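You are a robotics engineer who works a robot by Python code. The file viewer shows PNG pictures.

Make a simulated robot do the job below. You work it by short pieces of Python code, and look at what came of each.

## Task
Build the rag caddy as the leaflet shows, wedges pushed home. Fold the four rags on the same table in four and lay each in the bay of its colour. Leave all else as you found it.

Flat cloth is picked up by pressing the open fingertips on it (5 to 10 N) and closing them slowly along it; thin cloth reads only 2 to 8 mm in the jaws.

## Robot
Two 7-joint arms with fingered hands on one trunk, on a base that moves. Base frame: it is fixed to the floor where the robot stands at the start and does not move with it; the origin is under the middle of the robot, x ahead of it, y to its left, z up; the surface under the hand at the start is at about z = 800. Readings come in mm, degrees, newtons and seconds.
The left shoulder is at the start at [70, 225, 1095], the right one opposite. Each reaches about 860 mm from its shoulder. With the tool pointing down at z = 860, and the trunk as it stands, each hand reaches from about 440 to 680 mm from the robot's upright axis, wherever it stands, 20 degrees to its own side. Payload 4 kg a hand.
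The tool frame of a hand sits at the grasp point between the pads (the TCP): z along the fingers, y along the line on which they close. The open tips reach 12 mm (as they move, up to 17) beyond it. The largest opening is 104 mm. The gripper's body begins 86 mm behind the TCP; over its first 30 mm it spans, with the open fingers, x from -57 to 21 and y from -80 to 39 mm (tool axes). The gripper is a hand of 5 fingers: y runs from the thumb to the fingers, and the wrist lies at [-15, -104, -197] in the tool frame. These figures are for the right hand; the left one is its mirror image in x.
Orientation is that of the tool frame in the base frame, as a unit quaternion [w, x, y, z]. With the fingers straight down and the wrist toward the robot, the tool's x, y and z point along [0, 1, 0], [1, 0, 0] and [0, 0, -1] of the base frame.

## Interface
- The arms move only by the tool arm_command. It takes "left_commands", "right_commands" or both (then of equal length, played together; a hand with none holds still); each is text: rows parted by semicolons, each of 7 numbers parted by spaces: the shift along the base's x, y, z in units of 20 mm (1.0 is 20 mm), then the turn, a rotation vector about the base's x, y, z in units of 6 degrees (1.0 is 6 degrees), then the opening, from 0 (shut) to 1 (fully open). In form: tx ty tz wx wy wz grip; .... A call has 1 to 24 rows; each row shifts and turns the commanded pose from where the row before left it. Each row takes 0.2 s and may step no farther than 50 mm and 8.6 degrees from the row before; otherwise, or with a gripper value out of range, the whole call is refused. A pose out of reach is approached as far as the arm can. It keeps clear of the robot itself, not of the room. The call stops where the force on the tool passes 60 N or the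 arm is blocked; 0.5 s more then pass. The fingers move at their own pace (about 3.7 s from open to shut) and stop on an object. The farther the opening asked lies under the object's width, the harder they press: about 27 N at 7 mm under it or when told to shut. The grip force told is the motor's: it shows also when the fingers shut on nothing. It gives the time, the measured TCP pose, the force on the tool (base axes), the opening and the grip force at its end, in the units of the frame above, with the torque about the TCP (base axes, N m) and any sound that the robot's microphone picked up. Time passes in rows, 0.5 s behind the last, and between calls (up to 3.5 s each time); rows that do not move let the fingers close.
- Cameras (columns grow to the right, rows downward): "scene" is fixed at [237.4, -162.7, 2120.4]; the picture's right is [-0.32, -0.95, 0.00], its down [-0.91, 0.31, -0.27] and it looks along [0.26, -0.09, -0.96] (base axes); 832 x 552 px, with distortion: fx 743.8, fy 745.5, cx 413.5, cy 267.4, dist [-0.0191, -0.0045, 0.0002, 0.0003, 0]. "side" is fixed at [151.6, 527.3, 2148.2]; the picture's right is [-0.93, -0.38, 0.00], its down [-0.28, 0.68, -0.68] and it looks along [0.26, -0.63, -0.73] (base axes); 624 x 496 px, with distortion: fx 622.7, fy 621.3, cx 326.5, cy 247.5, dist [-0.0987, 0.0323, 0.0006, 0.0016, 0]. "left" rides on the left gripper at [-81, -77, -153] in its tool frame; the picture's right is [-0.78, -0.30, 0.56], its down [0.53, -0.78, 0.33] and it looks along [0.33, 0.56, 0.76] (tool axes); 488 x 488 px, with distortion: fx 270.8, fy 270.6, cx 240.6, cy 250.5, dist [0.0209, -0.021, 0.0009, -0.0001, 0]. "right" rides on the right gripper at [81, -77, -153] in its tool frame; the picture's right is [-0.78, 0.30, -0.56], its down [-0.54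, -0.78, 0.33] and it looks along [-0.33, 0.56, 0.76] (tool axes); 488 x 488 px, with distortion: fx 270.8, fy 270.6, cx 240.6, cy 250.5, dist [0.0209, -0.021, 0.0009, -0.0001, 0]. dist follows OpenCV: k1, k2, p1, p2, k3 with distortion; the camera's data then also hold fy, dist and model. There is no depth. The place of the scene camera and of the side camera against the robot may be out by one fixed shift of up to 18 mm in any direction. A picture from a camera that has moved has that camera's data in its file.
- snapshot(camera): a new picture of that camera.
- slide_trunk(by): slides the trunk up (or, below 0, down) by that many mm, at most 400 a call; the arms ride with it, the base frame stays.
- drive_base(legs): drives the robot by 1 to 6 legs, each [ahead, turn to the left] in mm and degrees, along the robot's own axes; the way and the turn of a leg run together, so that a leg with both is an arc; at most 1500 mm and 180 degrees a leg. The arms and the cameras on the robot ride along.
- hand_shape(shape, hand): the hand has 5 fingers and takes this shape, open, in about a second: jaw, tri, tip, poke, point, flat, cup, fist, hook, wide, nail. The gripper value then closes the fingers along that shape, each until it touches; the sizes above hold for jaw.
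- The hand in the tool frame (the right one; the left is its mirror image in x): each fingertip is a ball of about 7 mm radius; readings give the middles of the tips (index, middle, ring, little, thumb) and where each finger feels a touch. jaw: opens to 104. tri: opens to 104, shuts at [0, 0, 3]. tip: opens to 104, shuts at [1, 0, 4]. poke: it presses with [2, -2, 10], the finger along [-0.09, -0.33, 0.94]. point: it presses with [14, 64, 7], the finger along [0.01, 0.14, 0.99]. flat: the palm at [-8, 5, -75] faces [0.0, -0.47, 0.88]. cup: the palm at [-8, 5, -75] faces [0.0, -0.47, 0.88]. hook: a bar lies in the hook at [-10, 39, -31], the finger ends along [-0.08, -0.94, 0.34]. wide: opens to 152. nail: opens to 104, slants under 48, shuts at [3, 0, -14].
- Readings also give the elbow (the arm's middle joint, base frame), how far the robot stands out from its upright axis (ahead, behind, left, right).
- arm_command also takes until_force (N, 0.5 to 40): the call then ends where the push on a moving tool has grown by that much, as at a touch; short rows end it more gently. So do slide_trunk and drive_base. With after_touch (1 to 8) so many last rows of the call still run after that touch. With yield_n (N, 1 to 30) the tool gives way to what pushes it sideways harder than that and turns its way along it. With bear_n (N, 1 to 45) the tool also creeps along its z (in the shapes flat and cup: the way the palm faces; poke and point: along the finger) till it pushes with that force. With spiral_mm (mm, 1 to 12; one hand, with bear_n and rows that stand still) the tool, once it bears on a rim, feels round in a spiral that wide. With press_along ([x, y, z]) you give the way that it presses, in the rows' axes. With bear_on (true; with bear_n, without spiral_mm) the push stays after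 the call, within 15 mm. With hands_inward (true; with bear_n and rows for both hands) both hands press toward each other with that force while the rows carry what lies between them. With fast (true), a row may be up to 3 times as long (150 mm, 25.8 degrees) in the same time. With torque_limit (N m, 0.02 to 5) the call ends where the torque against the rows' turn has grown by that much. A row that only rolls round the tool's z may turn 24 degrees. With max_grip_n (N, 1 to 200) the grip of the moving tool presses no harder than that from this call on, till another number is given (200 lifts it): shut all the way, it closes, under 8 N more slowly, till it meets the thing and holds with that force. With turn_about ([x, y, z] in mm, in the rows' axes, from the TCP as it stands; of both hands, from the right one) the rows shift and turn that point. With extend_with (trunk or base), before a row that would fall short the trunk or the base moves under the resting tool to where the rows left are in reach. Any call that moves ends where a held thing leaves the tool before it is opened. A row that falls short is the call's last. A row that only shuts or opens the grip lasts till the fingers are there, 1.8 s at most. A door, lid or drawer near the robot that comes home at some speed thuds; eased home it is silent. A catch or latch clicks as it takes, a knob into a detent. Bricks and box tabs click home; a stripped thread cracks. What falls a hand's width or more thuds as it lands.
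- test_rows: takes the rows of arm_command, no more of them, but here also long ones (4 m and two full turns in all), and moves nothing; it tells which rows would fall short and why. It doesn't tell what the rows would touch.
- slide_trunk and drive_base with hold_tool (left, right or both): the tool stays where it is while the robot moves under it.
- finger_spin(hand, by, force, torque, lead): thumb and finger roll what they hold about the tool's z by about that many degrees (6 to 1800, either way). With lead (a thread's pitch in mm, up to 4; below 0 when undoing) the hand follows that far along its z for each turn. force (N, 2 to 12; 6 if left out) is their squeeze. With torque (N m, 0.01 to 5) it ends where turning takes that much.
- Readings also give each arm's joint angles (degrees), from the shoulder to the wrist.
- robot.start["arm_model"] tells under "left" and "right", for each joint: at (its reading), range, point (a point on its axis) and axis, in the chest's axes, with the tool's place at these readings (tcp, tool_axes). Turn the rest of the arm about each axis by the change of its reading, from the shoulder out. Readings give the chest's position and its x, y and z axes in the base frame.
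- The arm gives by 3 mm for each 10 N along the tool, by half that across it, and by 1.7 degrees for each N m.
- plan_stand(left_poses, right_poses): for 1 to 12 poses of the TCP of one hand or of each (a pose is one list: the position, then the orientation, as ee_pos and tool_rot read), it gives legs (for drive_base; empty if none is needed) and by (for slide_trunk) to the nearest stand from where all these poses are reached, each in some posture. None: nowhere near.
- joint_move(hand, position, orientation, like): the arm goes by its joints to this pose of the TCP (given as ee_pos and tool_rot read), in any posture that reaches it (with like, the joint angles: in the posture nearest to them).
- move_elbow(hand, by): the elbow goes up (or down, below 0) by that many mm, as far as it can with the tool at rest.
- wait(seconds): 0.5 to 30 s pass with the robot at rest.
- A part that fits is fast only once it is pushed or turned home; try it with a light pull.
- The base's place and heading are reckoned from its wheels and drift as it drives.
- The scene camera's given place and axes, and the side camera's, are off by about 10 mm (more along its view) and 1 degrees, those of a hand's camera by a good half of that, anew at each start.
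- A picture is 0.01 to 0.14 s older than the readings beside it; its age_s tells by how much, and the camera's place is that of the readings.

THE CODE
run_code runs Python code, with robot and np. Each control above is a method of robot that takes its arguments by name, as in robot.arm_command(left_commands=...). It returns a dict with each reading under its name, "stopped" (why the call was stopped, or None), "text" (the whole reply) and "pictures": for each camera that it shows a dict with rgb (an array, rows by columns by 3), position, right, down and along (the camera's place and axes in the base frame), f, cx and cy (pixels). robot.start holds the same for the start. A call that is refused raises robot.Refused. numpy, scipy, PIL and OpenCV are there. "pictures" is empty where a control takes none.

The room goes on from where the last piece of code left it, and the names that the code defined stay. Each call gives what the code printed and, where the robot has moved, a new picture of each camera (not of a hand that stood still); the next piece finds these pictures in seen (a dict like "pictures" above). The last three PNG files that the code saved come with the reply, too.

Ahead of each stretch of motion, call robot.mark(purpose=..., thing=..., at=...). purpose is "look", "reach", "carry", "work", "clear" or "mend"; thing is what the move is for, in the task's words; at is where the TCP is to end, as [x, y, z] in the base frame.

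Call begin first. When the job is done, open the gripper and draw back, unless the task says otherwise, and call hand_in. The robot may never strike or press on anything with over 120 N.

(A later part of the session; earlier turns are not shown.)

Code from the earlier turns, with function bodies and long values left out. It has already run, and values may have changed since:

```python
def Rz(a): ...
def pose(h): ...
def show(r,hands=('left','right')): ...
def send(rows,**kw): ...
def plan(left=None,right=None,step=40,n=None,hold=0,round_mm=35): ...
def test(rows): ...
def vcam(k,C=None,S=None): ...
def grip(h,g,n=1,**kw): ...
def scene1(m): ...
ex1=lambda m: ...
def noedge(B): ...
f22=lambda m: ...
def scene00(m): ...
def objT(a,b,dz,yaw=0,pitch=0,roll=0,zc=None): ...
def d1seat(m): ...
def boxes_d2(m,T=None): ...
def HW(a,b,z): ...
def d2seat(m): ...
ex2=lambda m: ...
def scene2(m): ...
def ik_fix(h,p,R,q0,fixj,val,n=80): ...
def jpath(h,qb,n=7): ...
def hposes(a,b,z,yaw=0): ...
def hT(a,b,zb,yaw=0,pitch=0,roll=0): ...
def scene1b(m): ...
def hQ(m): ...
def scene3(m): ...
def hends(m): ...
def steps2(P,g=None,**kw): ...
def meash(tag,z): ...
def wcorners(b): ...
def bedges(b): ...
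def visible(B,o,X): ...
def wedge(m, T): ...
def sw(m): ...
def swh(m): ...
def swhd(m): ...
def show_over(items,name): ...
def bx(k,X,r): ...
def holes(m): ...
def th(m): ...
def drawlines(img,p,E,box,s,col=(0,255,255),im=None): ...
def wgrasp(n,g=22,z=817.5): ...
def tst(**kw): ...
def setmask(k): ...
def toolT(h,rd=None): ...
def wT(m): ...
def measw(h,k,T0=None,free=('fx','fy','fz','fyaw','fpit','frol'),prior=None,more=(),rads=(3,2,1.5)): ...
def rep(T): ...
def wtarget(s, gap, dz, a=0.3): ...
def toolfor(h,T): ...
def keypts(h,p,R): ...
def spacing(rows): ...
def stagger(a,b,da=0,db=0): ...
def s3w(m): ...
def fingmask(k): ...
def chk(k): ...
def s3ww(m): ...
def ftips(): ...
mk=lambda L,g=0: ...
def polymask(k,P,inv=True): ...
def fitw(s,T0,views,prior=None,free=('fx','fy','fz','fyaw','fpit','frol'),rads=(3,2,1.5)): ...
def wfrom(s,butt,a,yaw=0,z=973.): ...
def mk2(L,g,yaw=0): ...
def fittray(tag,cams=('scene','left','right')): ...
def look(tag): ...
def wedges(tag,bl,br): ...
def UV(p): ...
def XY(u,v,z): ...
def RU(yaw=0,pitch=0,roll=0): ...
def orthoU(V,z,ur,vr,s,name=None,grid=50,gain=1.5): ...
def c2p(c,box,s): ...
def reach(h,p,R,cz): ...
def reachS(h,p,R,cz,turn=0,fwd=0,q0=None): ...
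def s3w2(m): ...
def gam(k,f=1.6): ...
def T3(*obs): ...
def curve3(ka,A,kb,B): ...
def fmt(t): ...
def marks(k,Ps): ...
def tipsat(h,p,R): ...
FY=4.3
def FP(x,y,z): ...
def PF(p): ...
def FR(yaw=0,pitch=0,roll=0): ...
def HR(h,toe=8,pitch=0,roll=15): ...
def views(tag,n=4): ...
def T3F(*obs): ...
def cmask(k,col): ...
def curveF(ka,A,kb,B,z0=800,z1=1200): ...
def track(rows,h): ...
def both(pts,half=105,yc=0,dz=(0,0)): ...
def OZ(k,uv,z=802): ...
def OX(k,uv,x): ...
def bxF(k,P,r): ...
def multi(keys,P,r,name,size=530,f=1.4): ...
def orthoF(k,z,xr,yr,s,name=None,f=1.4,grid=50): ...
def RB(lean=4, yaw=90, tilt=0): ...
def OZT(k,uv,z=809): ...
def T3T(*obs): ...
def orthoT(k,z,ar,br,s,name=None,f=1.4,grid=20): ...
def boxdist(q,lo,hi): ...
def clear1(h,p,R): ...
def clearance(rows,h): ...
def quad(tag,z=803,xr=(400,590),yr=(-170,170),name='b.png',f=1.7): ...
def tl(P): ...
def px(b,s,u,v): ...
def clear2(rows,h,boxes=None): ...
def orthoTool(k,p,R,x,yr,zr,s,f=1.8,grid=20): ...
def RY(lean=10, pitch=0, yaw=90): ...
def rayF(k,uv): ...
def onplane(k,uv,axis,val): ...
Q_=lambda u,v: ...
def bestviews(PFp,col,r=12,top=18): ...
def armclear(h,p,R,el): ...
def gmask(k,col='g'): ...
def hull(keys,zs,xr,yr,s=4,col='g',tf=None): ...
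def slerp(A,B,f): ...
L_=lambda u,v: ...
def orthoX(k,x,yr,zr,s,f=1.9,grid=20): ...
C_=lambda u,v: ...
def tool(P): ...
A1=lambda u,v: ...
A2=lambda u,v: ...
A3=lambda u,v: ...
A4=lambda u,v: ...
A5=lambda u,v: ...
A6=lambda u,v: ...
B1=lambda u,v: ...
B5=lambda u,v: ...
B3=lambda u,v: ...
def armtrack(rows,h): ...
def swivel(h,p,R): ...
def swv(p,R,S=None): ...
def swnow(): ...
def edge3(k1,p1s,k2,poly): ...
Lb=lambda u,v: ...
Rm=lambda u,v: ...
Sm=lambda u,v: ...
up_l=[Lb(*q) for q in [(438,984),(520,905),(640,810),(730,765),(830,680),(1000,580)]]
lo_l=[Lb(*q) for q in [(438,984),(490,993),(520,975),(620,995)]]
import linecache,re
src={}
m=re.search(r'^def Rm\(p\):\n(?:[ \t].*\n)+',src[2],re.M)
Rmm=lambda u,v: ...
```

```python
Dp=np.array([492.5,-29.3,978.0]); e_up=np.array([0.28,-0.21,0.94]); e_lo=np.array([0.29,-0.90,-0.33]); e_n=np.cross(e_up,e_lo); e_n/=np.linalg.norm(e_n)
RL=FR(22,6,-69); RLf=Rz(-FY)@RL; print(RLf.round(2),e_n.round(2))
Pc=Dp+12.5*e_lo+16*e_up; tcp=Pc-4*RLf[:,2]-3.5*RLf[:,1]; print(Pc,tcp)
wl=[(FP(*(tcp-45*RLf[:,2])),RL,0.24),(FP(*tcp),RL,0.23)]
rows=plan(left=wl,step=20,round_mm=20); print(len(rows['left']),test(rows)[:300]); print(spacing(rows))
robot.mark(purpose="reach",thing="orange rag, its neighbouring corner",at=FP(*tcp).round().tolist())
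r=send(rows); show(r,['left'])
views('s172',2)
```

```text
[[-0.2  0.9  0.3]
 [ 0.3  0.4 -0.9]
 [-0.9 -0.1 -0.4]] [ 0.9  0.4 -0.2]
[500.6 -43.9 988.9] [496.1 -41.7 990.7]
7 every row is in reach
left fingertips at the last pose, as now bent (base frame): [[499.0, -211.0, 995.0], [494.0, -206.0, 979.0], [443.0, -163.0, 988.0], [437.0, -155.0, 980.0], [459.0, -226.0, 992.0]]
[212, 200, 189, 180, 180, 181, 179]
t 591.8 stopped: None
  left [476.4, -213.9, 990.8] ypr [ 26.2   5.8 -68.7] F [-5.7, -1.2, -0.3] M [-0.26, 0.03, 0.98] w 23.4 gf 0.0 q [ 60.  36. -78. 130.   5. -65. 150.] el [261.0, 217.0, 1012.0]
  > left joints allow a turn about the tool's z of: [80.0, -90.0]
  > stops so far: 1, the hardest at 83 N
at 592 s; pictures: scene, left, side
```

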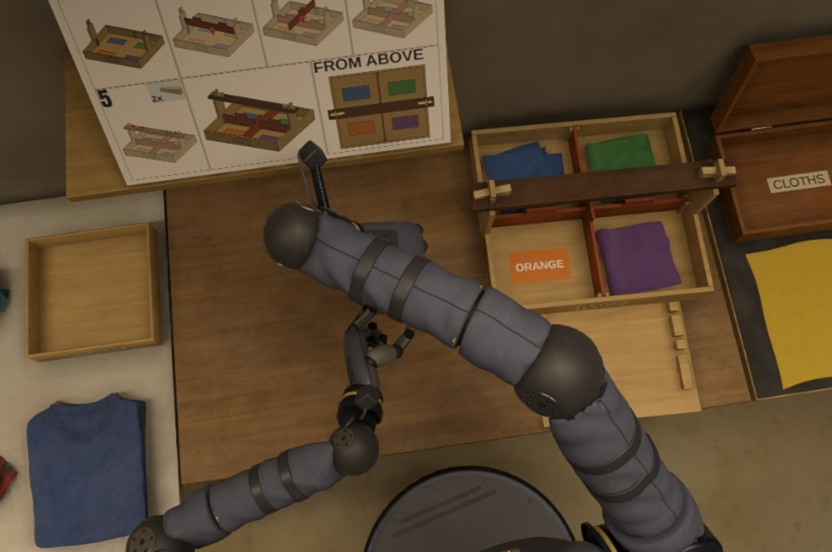

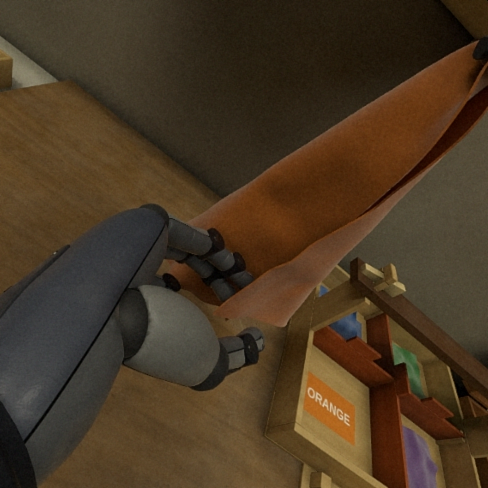

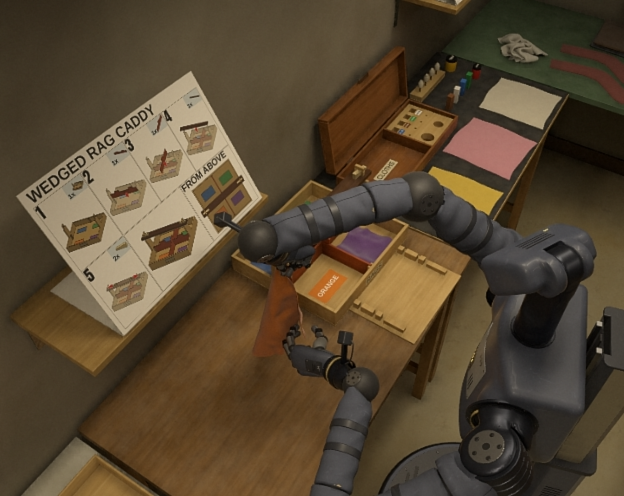

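```python
views('s173',3)
multi(['s173_scene','s173_side','s173_right','s173_left'],Pc,55,'a.png',size=790,f=2.0)
```

```text
s173_scene (367, 277, 436, 347) 11.45
s173_side (279, 304, 327, 352) 16.46
s173_right (161, 309, 244, 392) 9.52
s173_left (160, 225, 317, 382) 5.03
at 592 s; pictures: a.png
```

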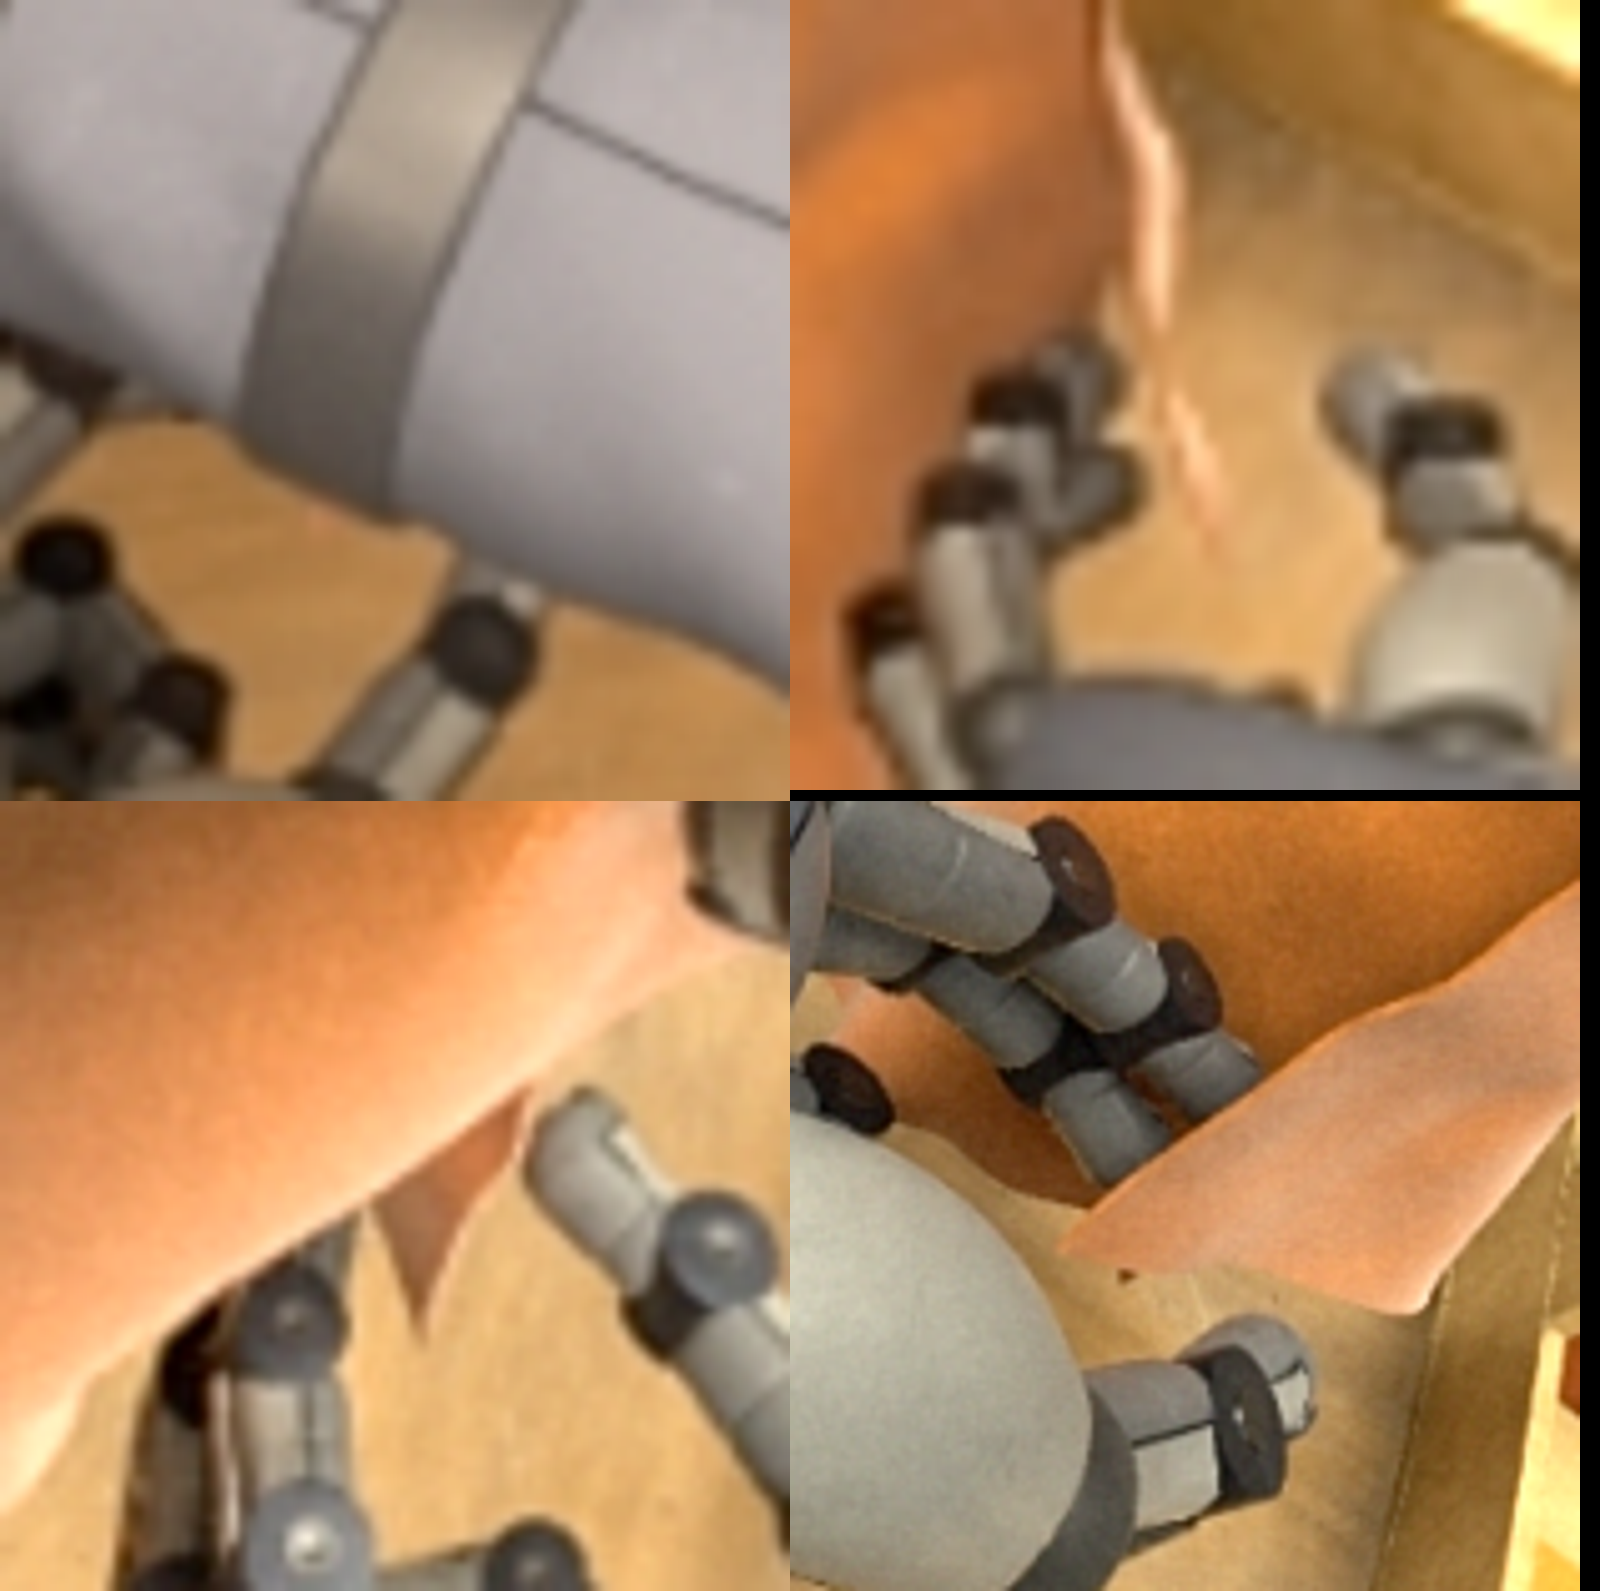

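```python
robot.mark(purpose="work",thing="orange rag, pinch its second corner",at=FP(*tcp).round().tolist())
r=grip('left',0,2)
views('s174',3)
multi(['s174_side','s174_right','s174_left'],Pc,55,'a.png',size=530,f=2.0)
```

```text
t 594.1 stopped: None
  left [476.2, -213.7, 990.9] ypr [ 26.2   5.8 -68.7] F [-5.9, -1.9, -0.6] M [-0.26, -0.01, 1.0] w 0.0 gf 26.6 q [ 60.  36. -78. 130.   5. -65. 150.] el [261.0, 217.0, 1012.0]
  > left_mean force: [-6.0, -1.82, -0.47]
  > right_mean force: [-0.58, -1.33, 0.22]
  > left joints allow a turn about the tool's z of: [80.0, -90.0]
  > stops so far: 1, the hardest at 83 N
  tips [[-9.9, 0.3, 4.2], [9.4, -1.2, 3.1], [24.7, -7.1, -61.8], [36.4, -7.1, -67.0], [-0.9, -7.0, 2.5]]
s174_side (279, 304, 327, 352) 11.04
s174_right (161, 309, 244, 392) 6.39
s174_left (160, 225, 317, 382) 3.38
at 595 s; pictures: scene, left, side, a.png
```

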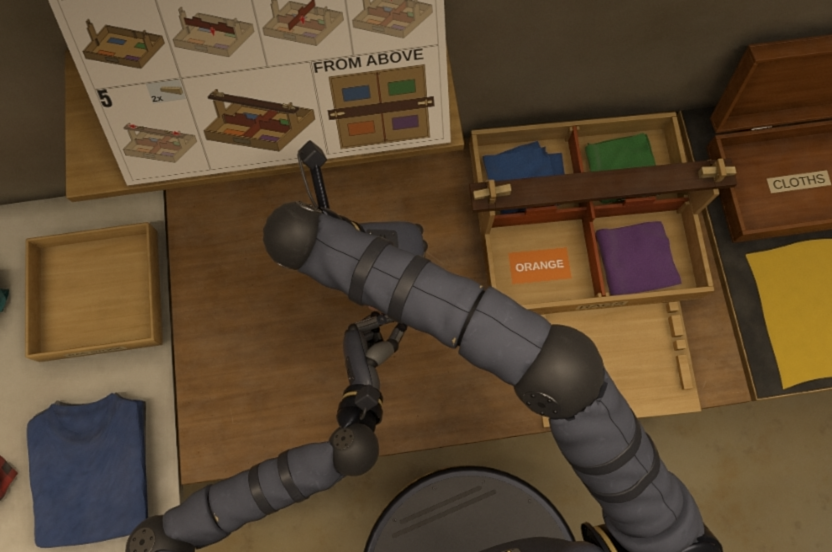

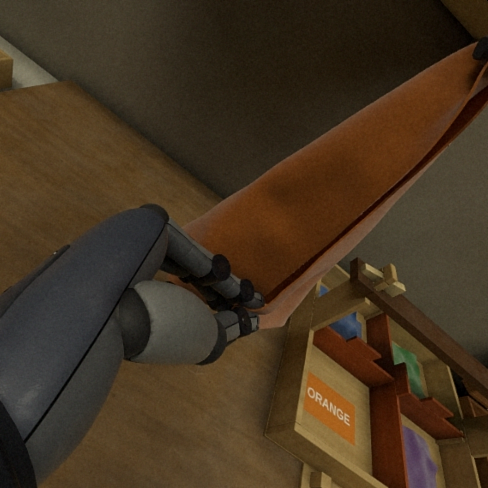

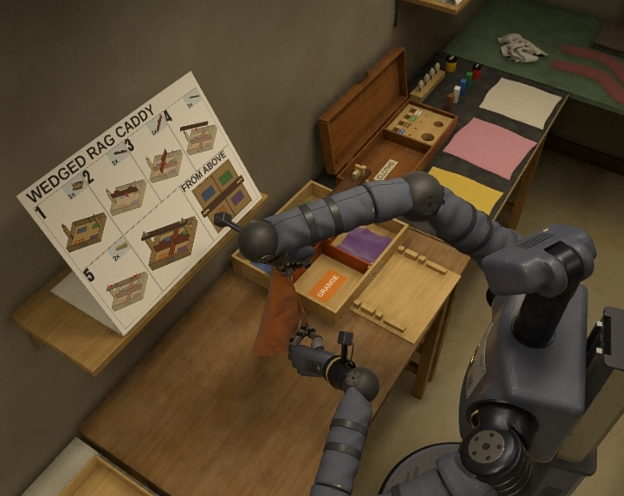

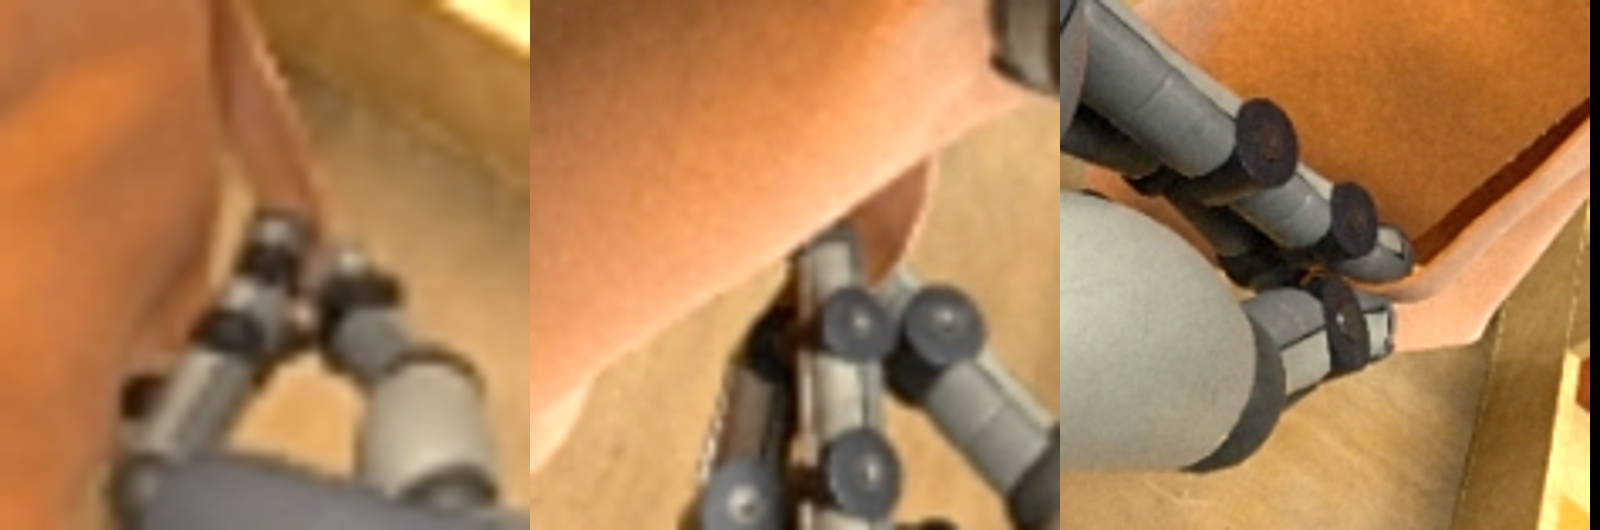

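```python
pl,Rl0=pose('left'); pr,Rr0=pose('right')
m0=(PF(pl)+PF(pr))/2; m1=np.array([605,10,1078.]); d0=PF(pl)-PF(pr); l0=np.linalg.norm(d0); d0/=l0; d1=np.array([0,1.,0]); om=np.arccos(d0@d1)
wl=[];wr=[]
for f in (0.25,0.5,0.75,1):
    m=m0+(m1-m0)*np.array([f**1.3,f,f]); dd=(np.sin((1-f)*om)*d0+np.sin(f*om)*d1)/np.sin(om)*(l0+(199-l0)*f**2)/2
    wl.append((FP(*(m+dd)),slerp(Rl0,HR('left'),f),0)); wr.append((FP(*(m-dd)),slerp(Rr0,HR('right'),min(1,f*1.1)),0))
rows=plan(left=wl,right=wr,step=34,round_mm=10)
print(len(rows['left']),test(rows)[:260],spacing(rows),min(clear2(rows,'right')),min(clear2(rows,'left')))
print(np.round(np.linalg.norm(track(rows,'left')-track(rows,'right'),axis=1)))
```

```text
20 every row is in reach
left fingertips at the last pose, as now bent (base frame): [[575.0, -66.0, 1076.0], [573.0, -48.0, 1072.0], [572.0, -14.0, 1134.0], [572.0, -1.0, 1135.0], [567.0, -57.0, 1075.0]]
right fingertips at the last pose, as now bent (base frame [179, 180, 180, 181, 183, 183, 182, 183, 184, 184, 171, 159, 149, 143, 139, 136, 134, 136, 140, 143] (27, 18, 11) (86, 12, 11)
[182. 181. 181. 182. 184. 183. 183. 183. 185. 187. 188. 188. 189. 191. 193. 195. 194. 195. 197. 199.]
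at 595 s; pictures: scene, side
```

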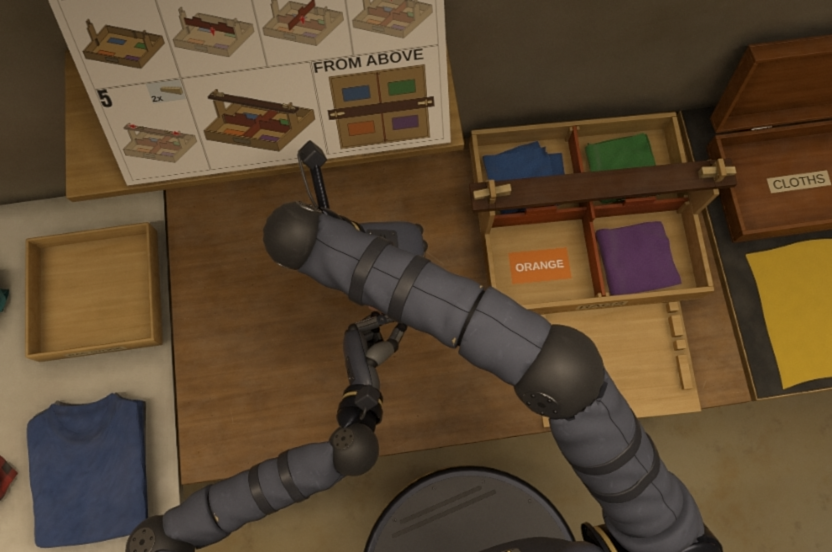

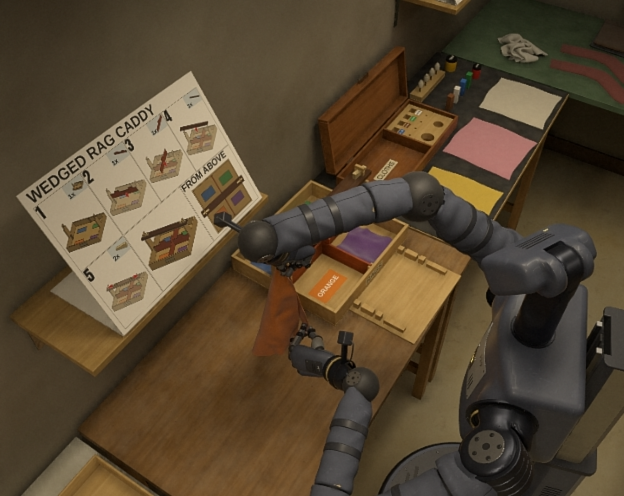

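```python
robot.mark(purpose="work",thing="orange rag, spread it by two corners",at=FP(605,10,1078).round().tolist())
r=send(rows); show(r)
views('s175',2)
```

```text
t 599.3 stopped: None
  left [573.8, -55.3, 1078.0] ypr [ -3.6   0.  -15.5] F [-1.7, -1.3, -0.6] M [-0.16, -0.24, 0.21] w 0.0 gf 27.0 q [102.  42. -87.  96.  81. -65.  56.] el [269.0, 244.0, 1205.0]
  right [589.3, -253.8, 1077.9] ypr [12.  -0.1 15. ] F [-1.3, -1.6, -3.0] M [0.4, -0.26, 0.02] w 0.0 gf 11.6 q [ 120.   36. -112.   96.   92.  -51.   59.] el [319.0, -590.9, 1281.0]
  > left joints allow a turn about the tool's z of: [120.0, -130.0]
  > right joints allow a turn about the tool's z of: [130.0, -130.0]
  > stops so far: 1, the hardest at 83 N
at 601 s; pictures: scene, right, left, side
```

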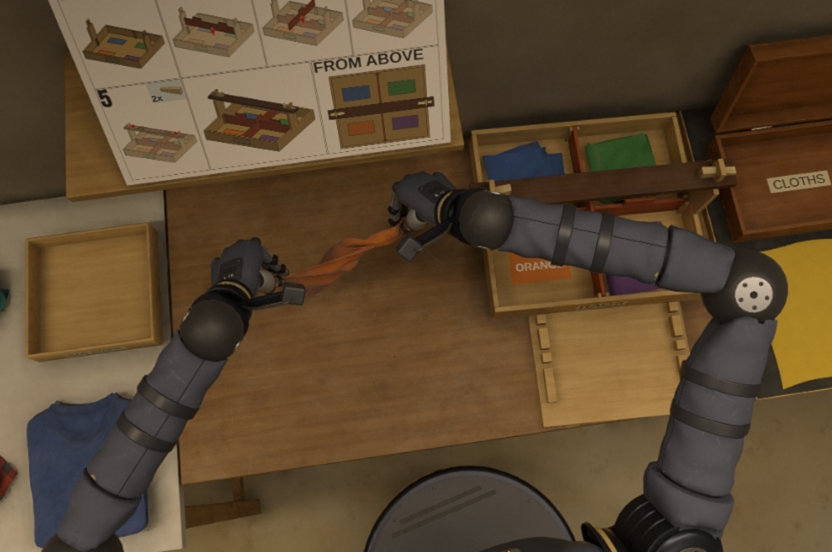

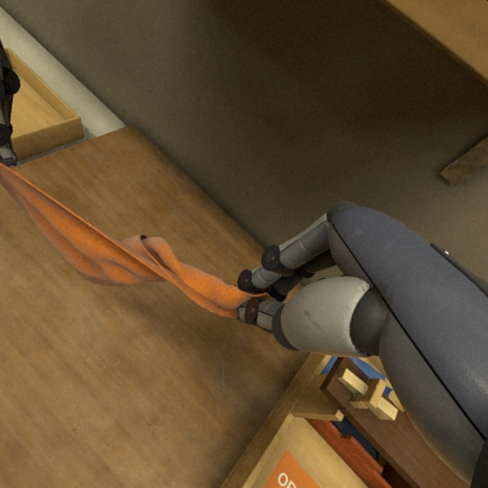

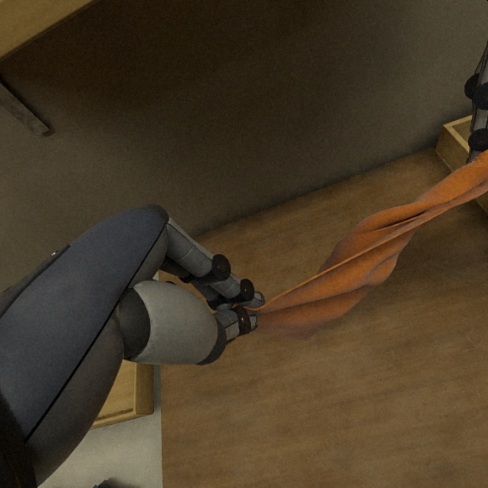

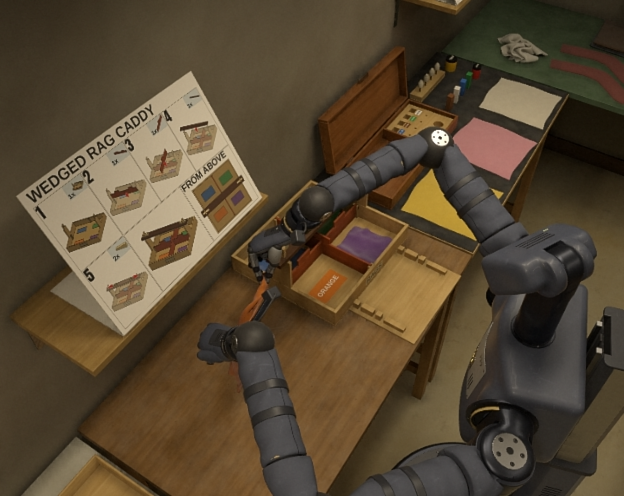

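```python
views('s176',3)
multi(['s176_scene','s176_side','s176_right','s176_left'],[605,10,960],190,'a.png',size=790,f=1.9)
```

```text
s176_scene (232, 155, 463, 386) 3.42
s176_side (170, 260, 334, 424) 4.82
s176_right (-47, 118, 295, 461) 2.31
s176_left (190, 123, 530, 464) 2.32
at 601 s; pictures: a.png
```

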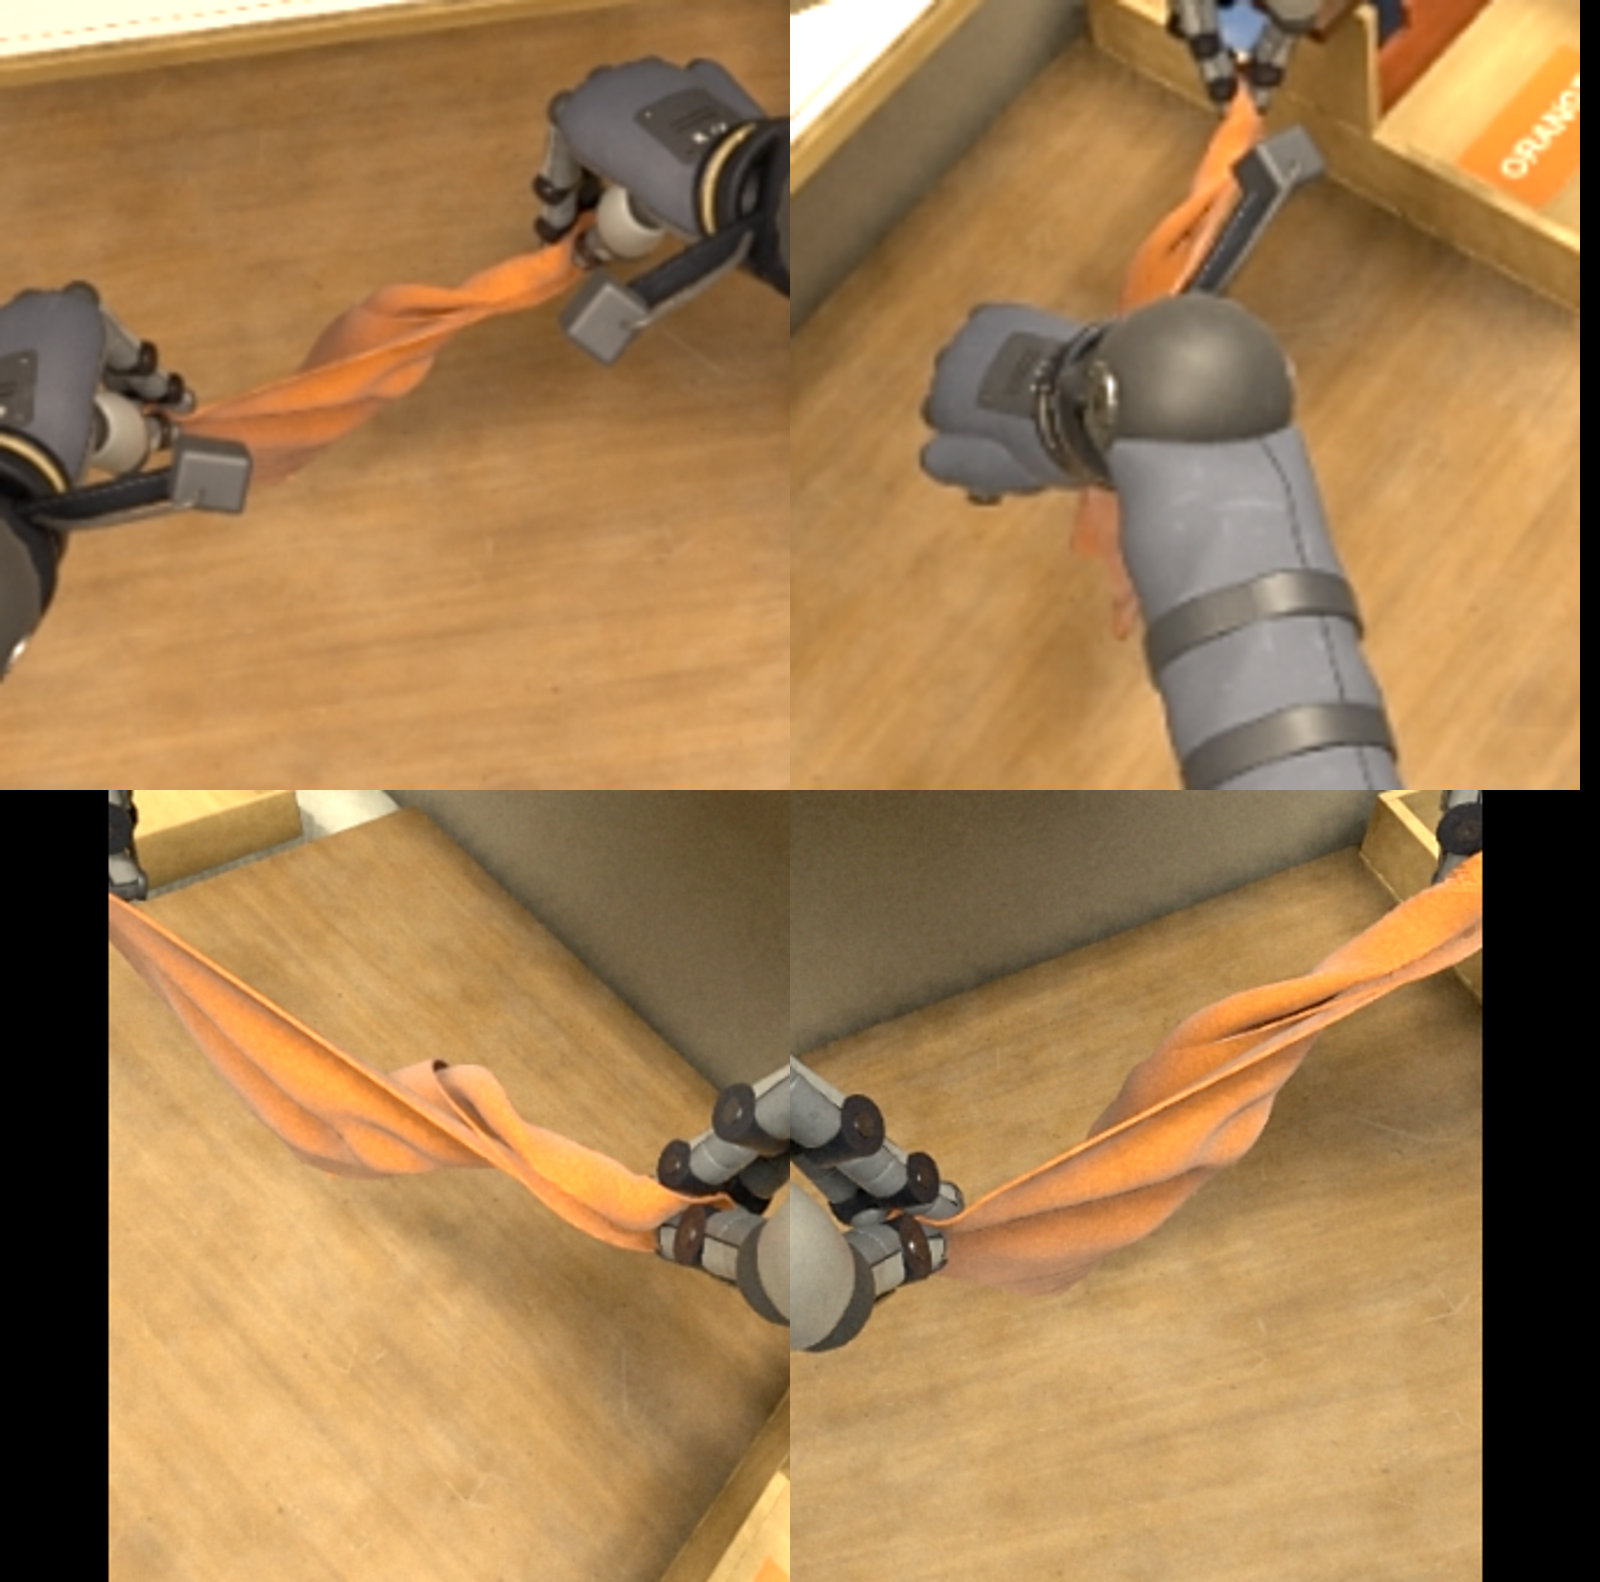

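```python
wl=[(FP(570,80,1172),FR(-6,0,-12),0)]
wr=[(FP(572,-62,1062),FR(0,0,40),0)]
rows=plan(left=wl,right=wr,step=22,round_mm=10)
print(len(rows['left']),test(rows)[:60],spacing(rows),min(clear2(rows,'right')),min(clear2(rows,'left')))
print(np.round(np.linalg.norm(track(rows,'left')-track(rows,'right'),axis=1)))
```

```text
8 every row is in reach
left fingertips at the last pose, as n [144, 145, 147, 151, 157, 164, 171, 175] (44, 13, 11) (78, 12, 11)
[194. 188. 182. 179. 177. 177. 178. 180.]
at 601 s; pictures: scene, side
```

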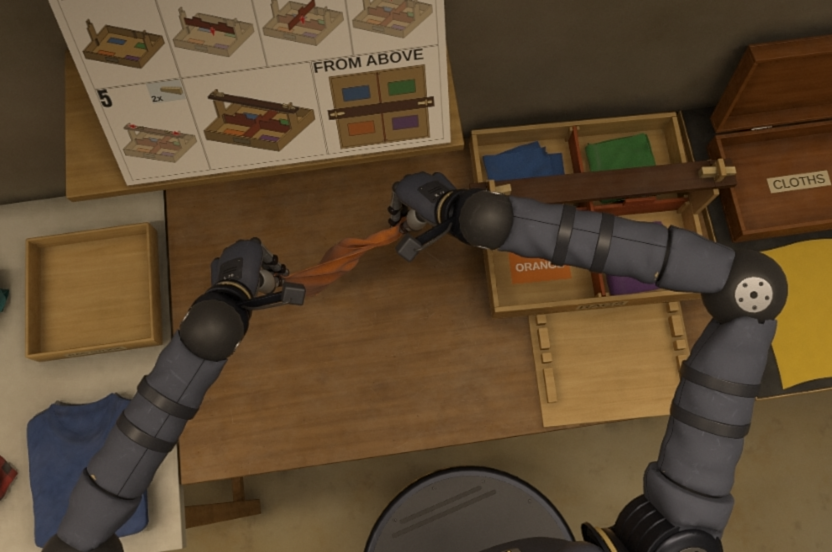

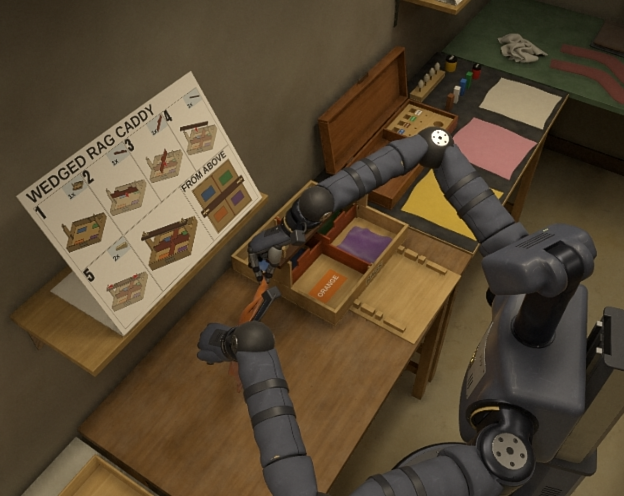

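```python
robot.mark(purpose="mend",thing="orange rag, untwist it",at=FP(572,-62,1062).round().tolist())
rows['right'][-2][6]=0.13; rows['right'][-1][6]=0.26
rows['left']+= [[0]*6+[0]]*2; rows['right']+=[[0]*6+[0.26]]*2
r=send(rows); show(r)
views('s177',2)
```

```text
t 603.3 stopped: None
  left [542.2, -87.1, 1171.4] ypr [ -1.8  -0.1 -12.1] F [-0.8, -2.0, -1.5] M [0.14, -0.07, 0.01] w 0.0 gf 27.1 q [114.  36. -84.  95.  86. -78.  60.] el [273.0, 216.0, 1262.0]
  right [554.5, -228.8, 1062.5] ypr [ 4.7 -0.1 39.8] F [-0.5, -2.5, -1.4] M [0.42, 0.02, 0.13] w 29.2 gf 0.1 q [ 115.   46. -112.  109.   80.  -33.   86.] el [300.9, -638.0, 1244.0]
  > left_mean force: [-0.86, -2.04, -1.48]
  > right_mean force: [-0.36, -2.48, -1.44]
  > left joints allow a turn about the tool's z of: [130.0, -110.0]
  > right joints allow a turn about the tool's z of: [150.0, -20.0]
  > stops so far: 1, the hardest at 83 N
at 608 s; pictures: scene, right, left, side
```

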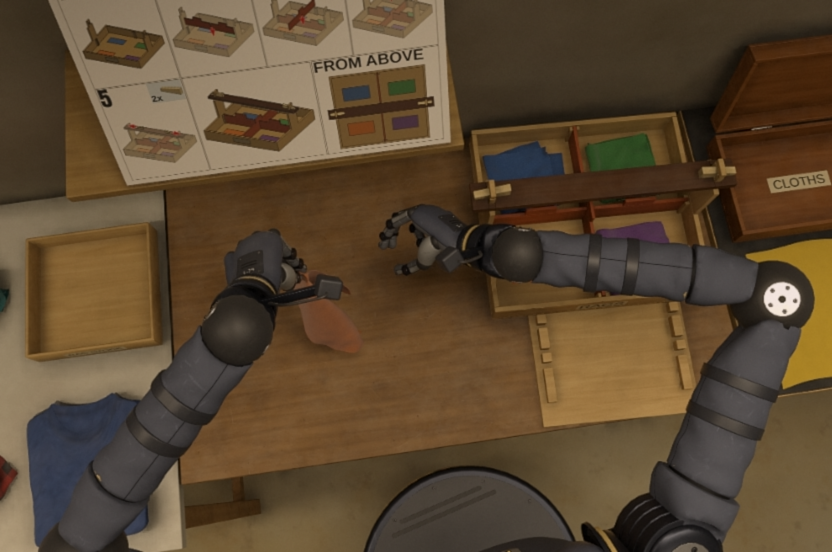

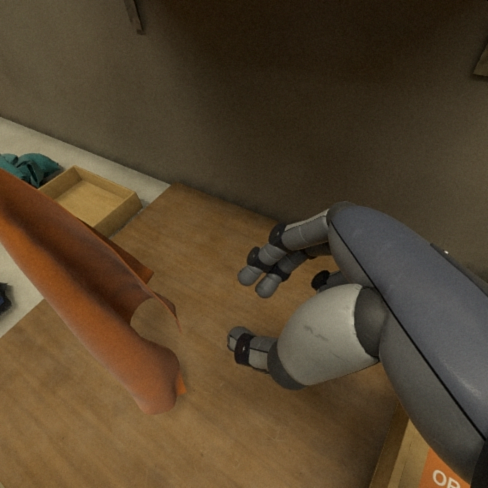

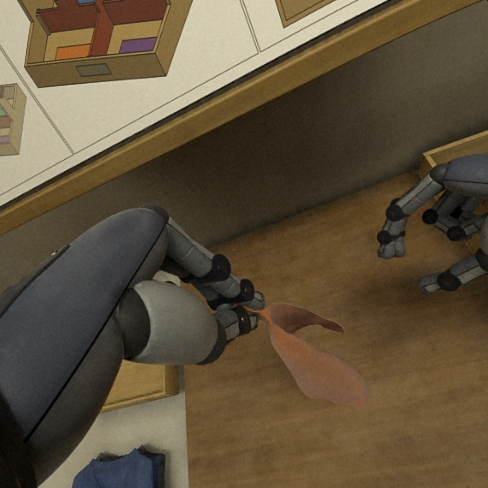

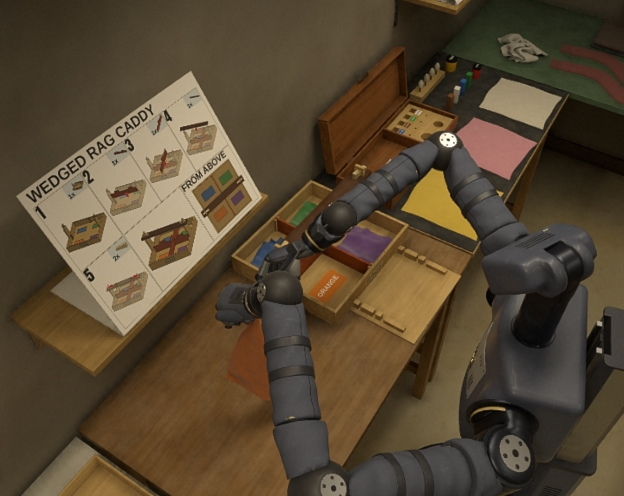

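```python
views('s178',3)
multi(['s178_scene','s178_side','s178_right','s178_left'],[570,55,1000],190,'a.png',size=790,f=1.9)
```

```text
s178_scene (206, 174, 446, 414) 3.29
s178_side (172, 267, 344, 438) 4.59
s178_right (-47, 123, 317, 489) 2.17
s178_left (163, 190, 463, 489) 2.63
at 609 s; pictures: a.png
```

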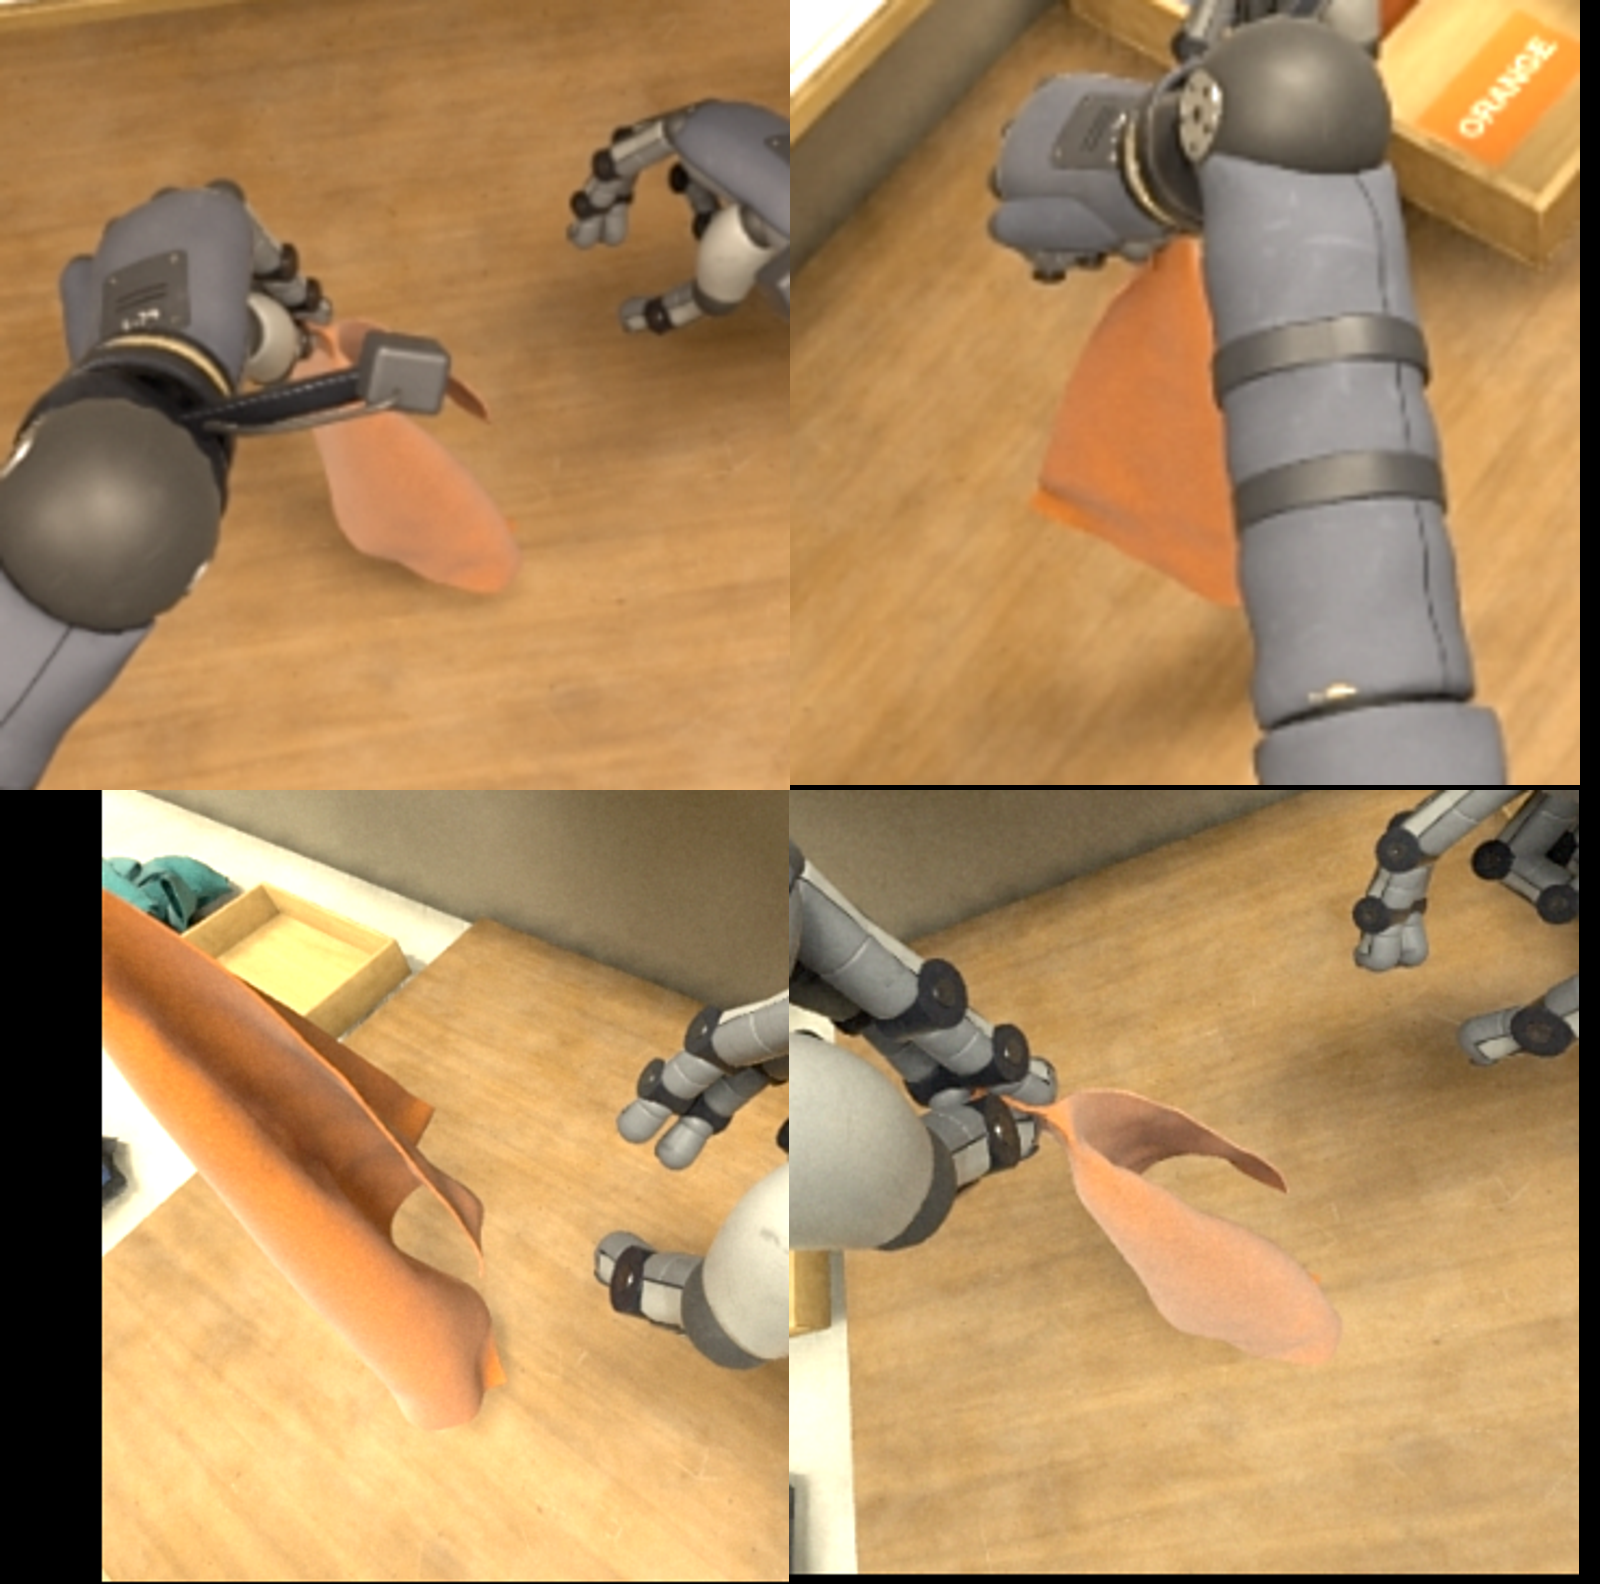

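```python
views('s179',3)
A2,e=T3F(('s178_scene',(354.2,301.6)),('s178_left',(351.2,342.1)),('s178_right',(175.7,343.9))); print(A2,e)
multi(['s179_scene','s179_right','s179_left'],A2+[12,15,15],55,'a.png',size=530,f=2.0)
multi(['s178_scene','s178_right','s178_left'],A2+[12,15,15],55,'b.png',size=530,f=2.0)
```

```text
[556.1  18.2 956.7] [2.0, 0.6, 2.1]
s179_scene (307, 260, 375, 328) 7.79
s179_right (112, 275, 213, 376) 5.25
s179_left (293, 296, 373, 377) 6.62
s178_scene (307, 260, 375, 328) 7.79
s178_right (112, 275, 213, 376) 5.25
s178_left (293, 296, 373, 377) 6.62
at 609 s; pictures: a.png, b.png
```

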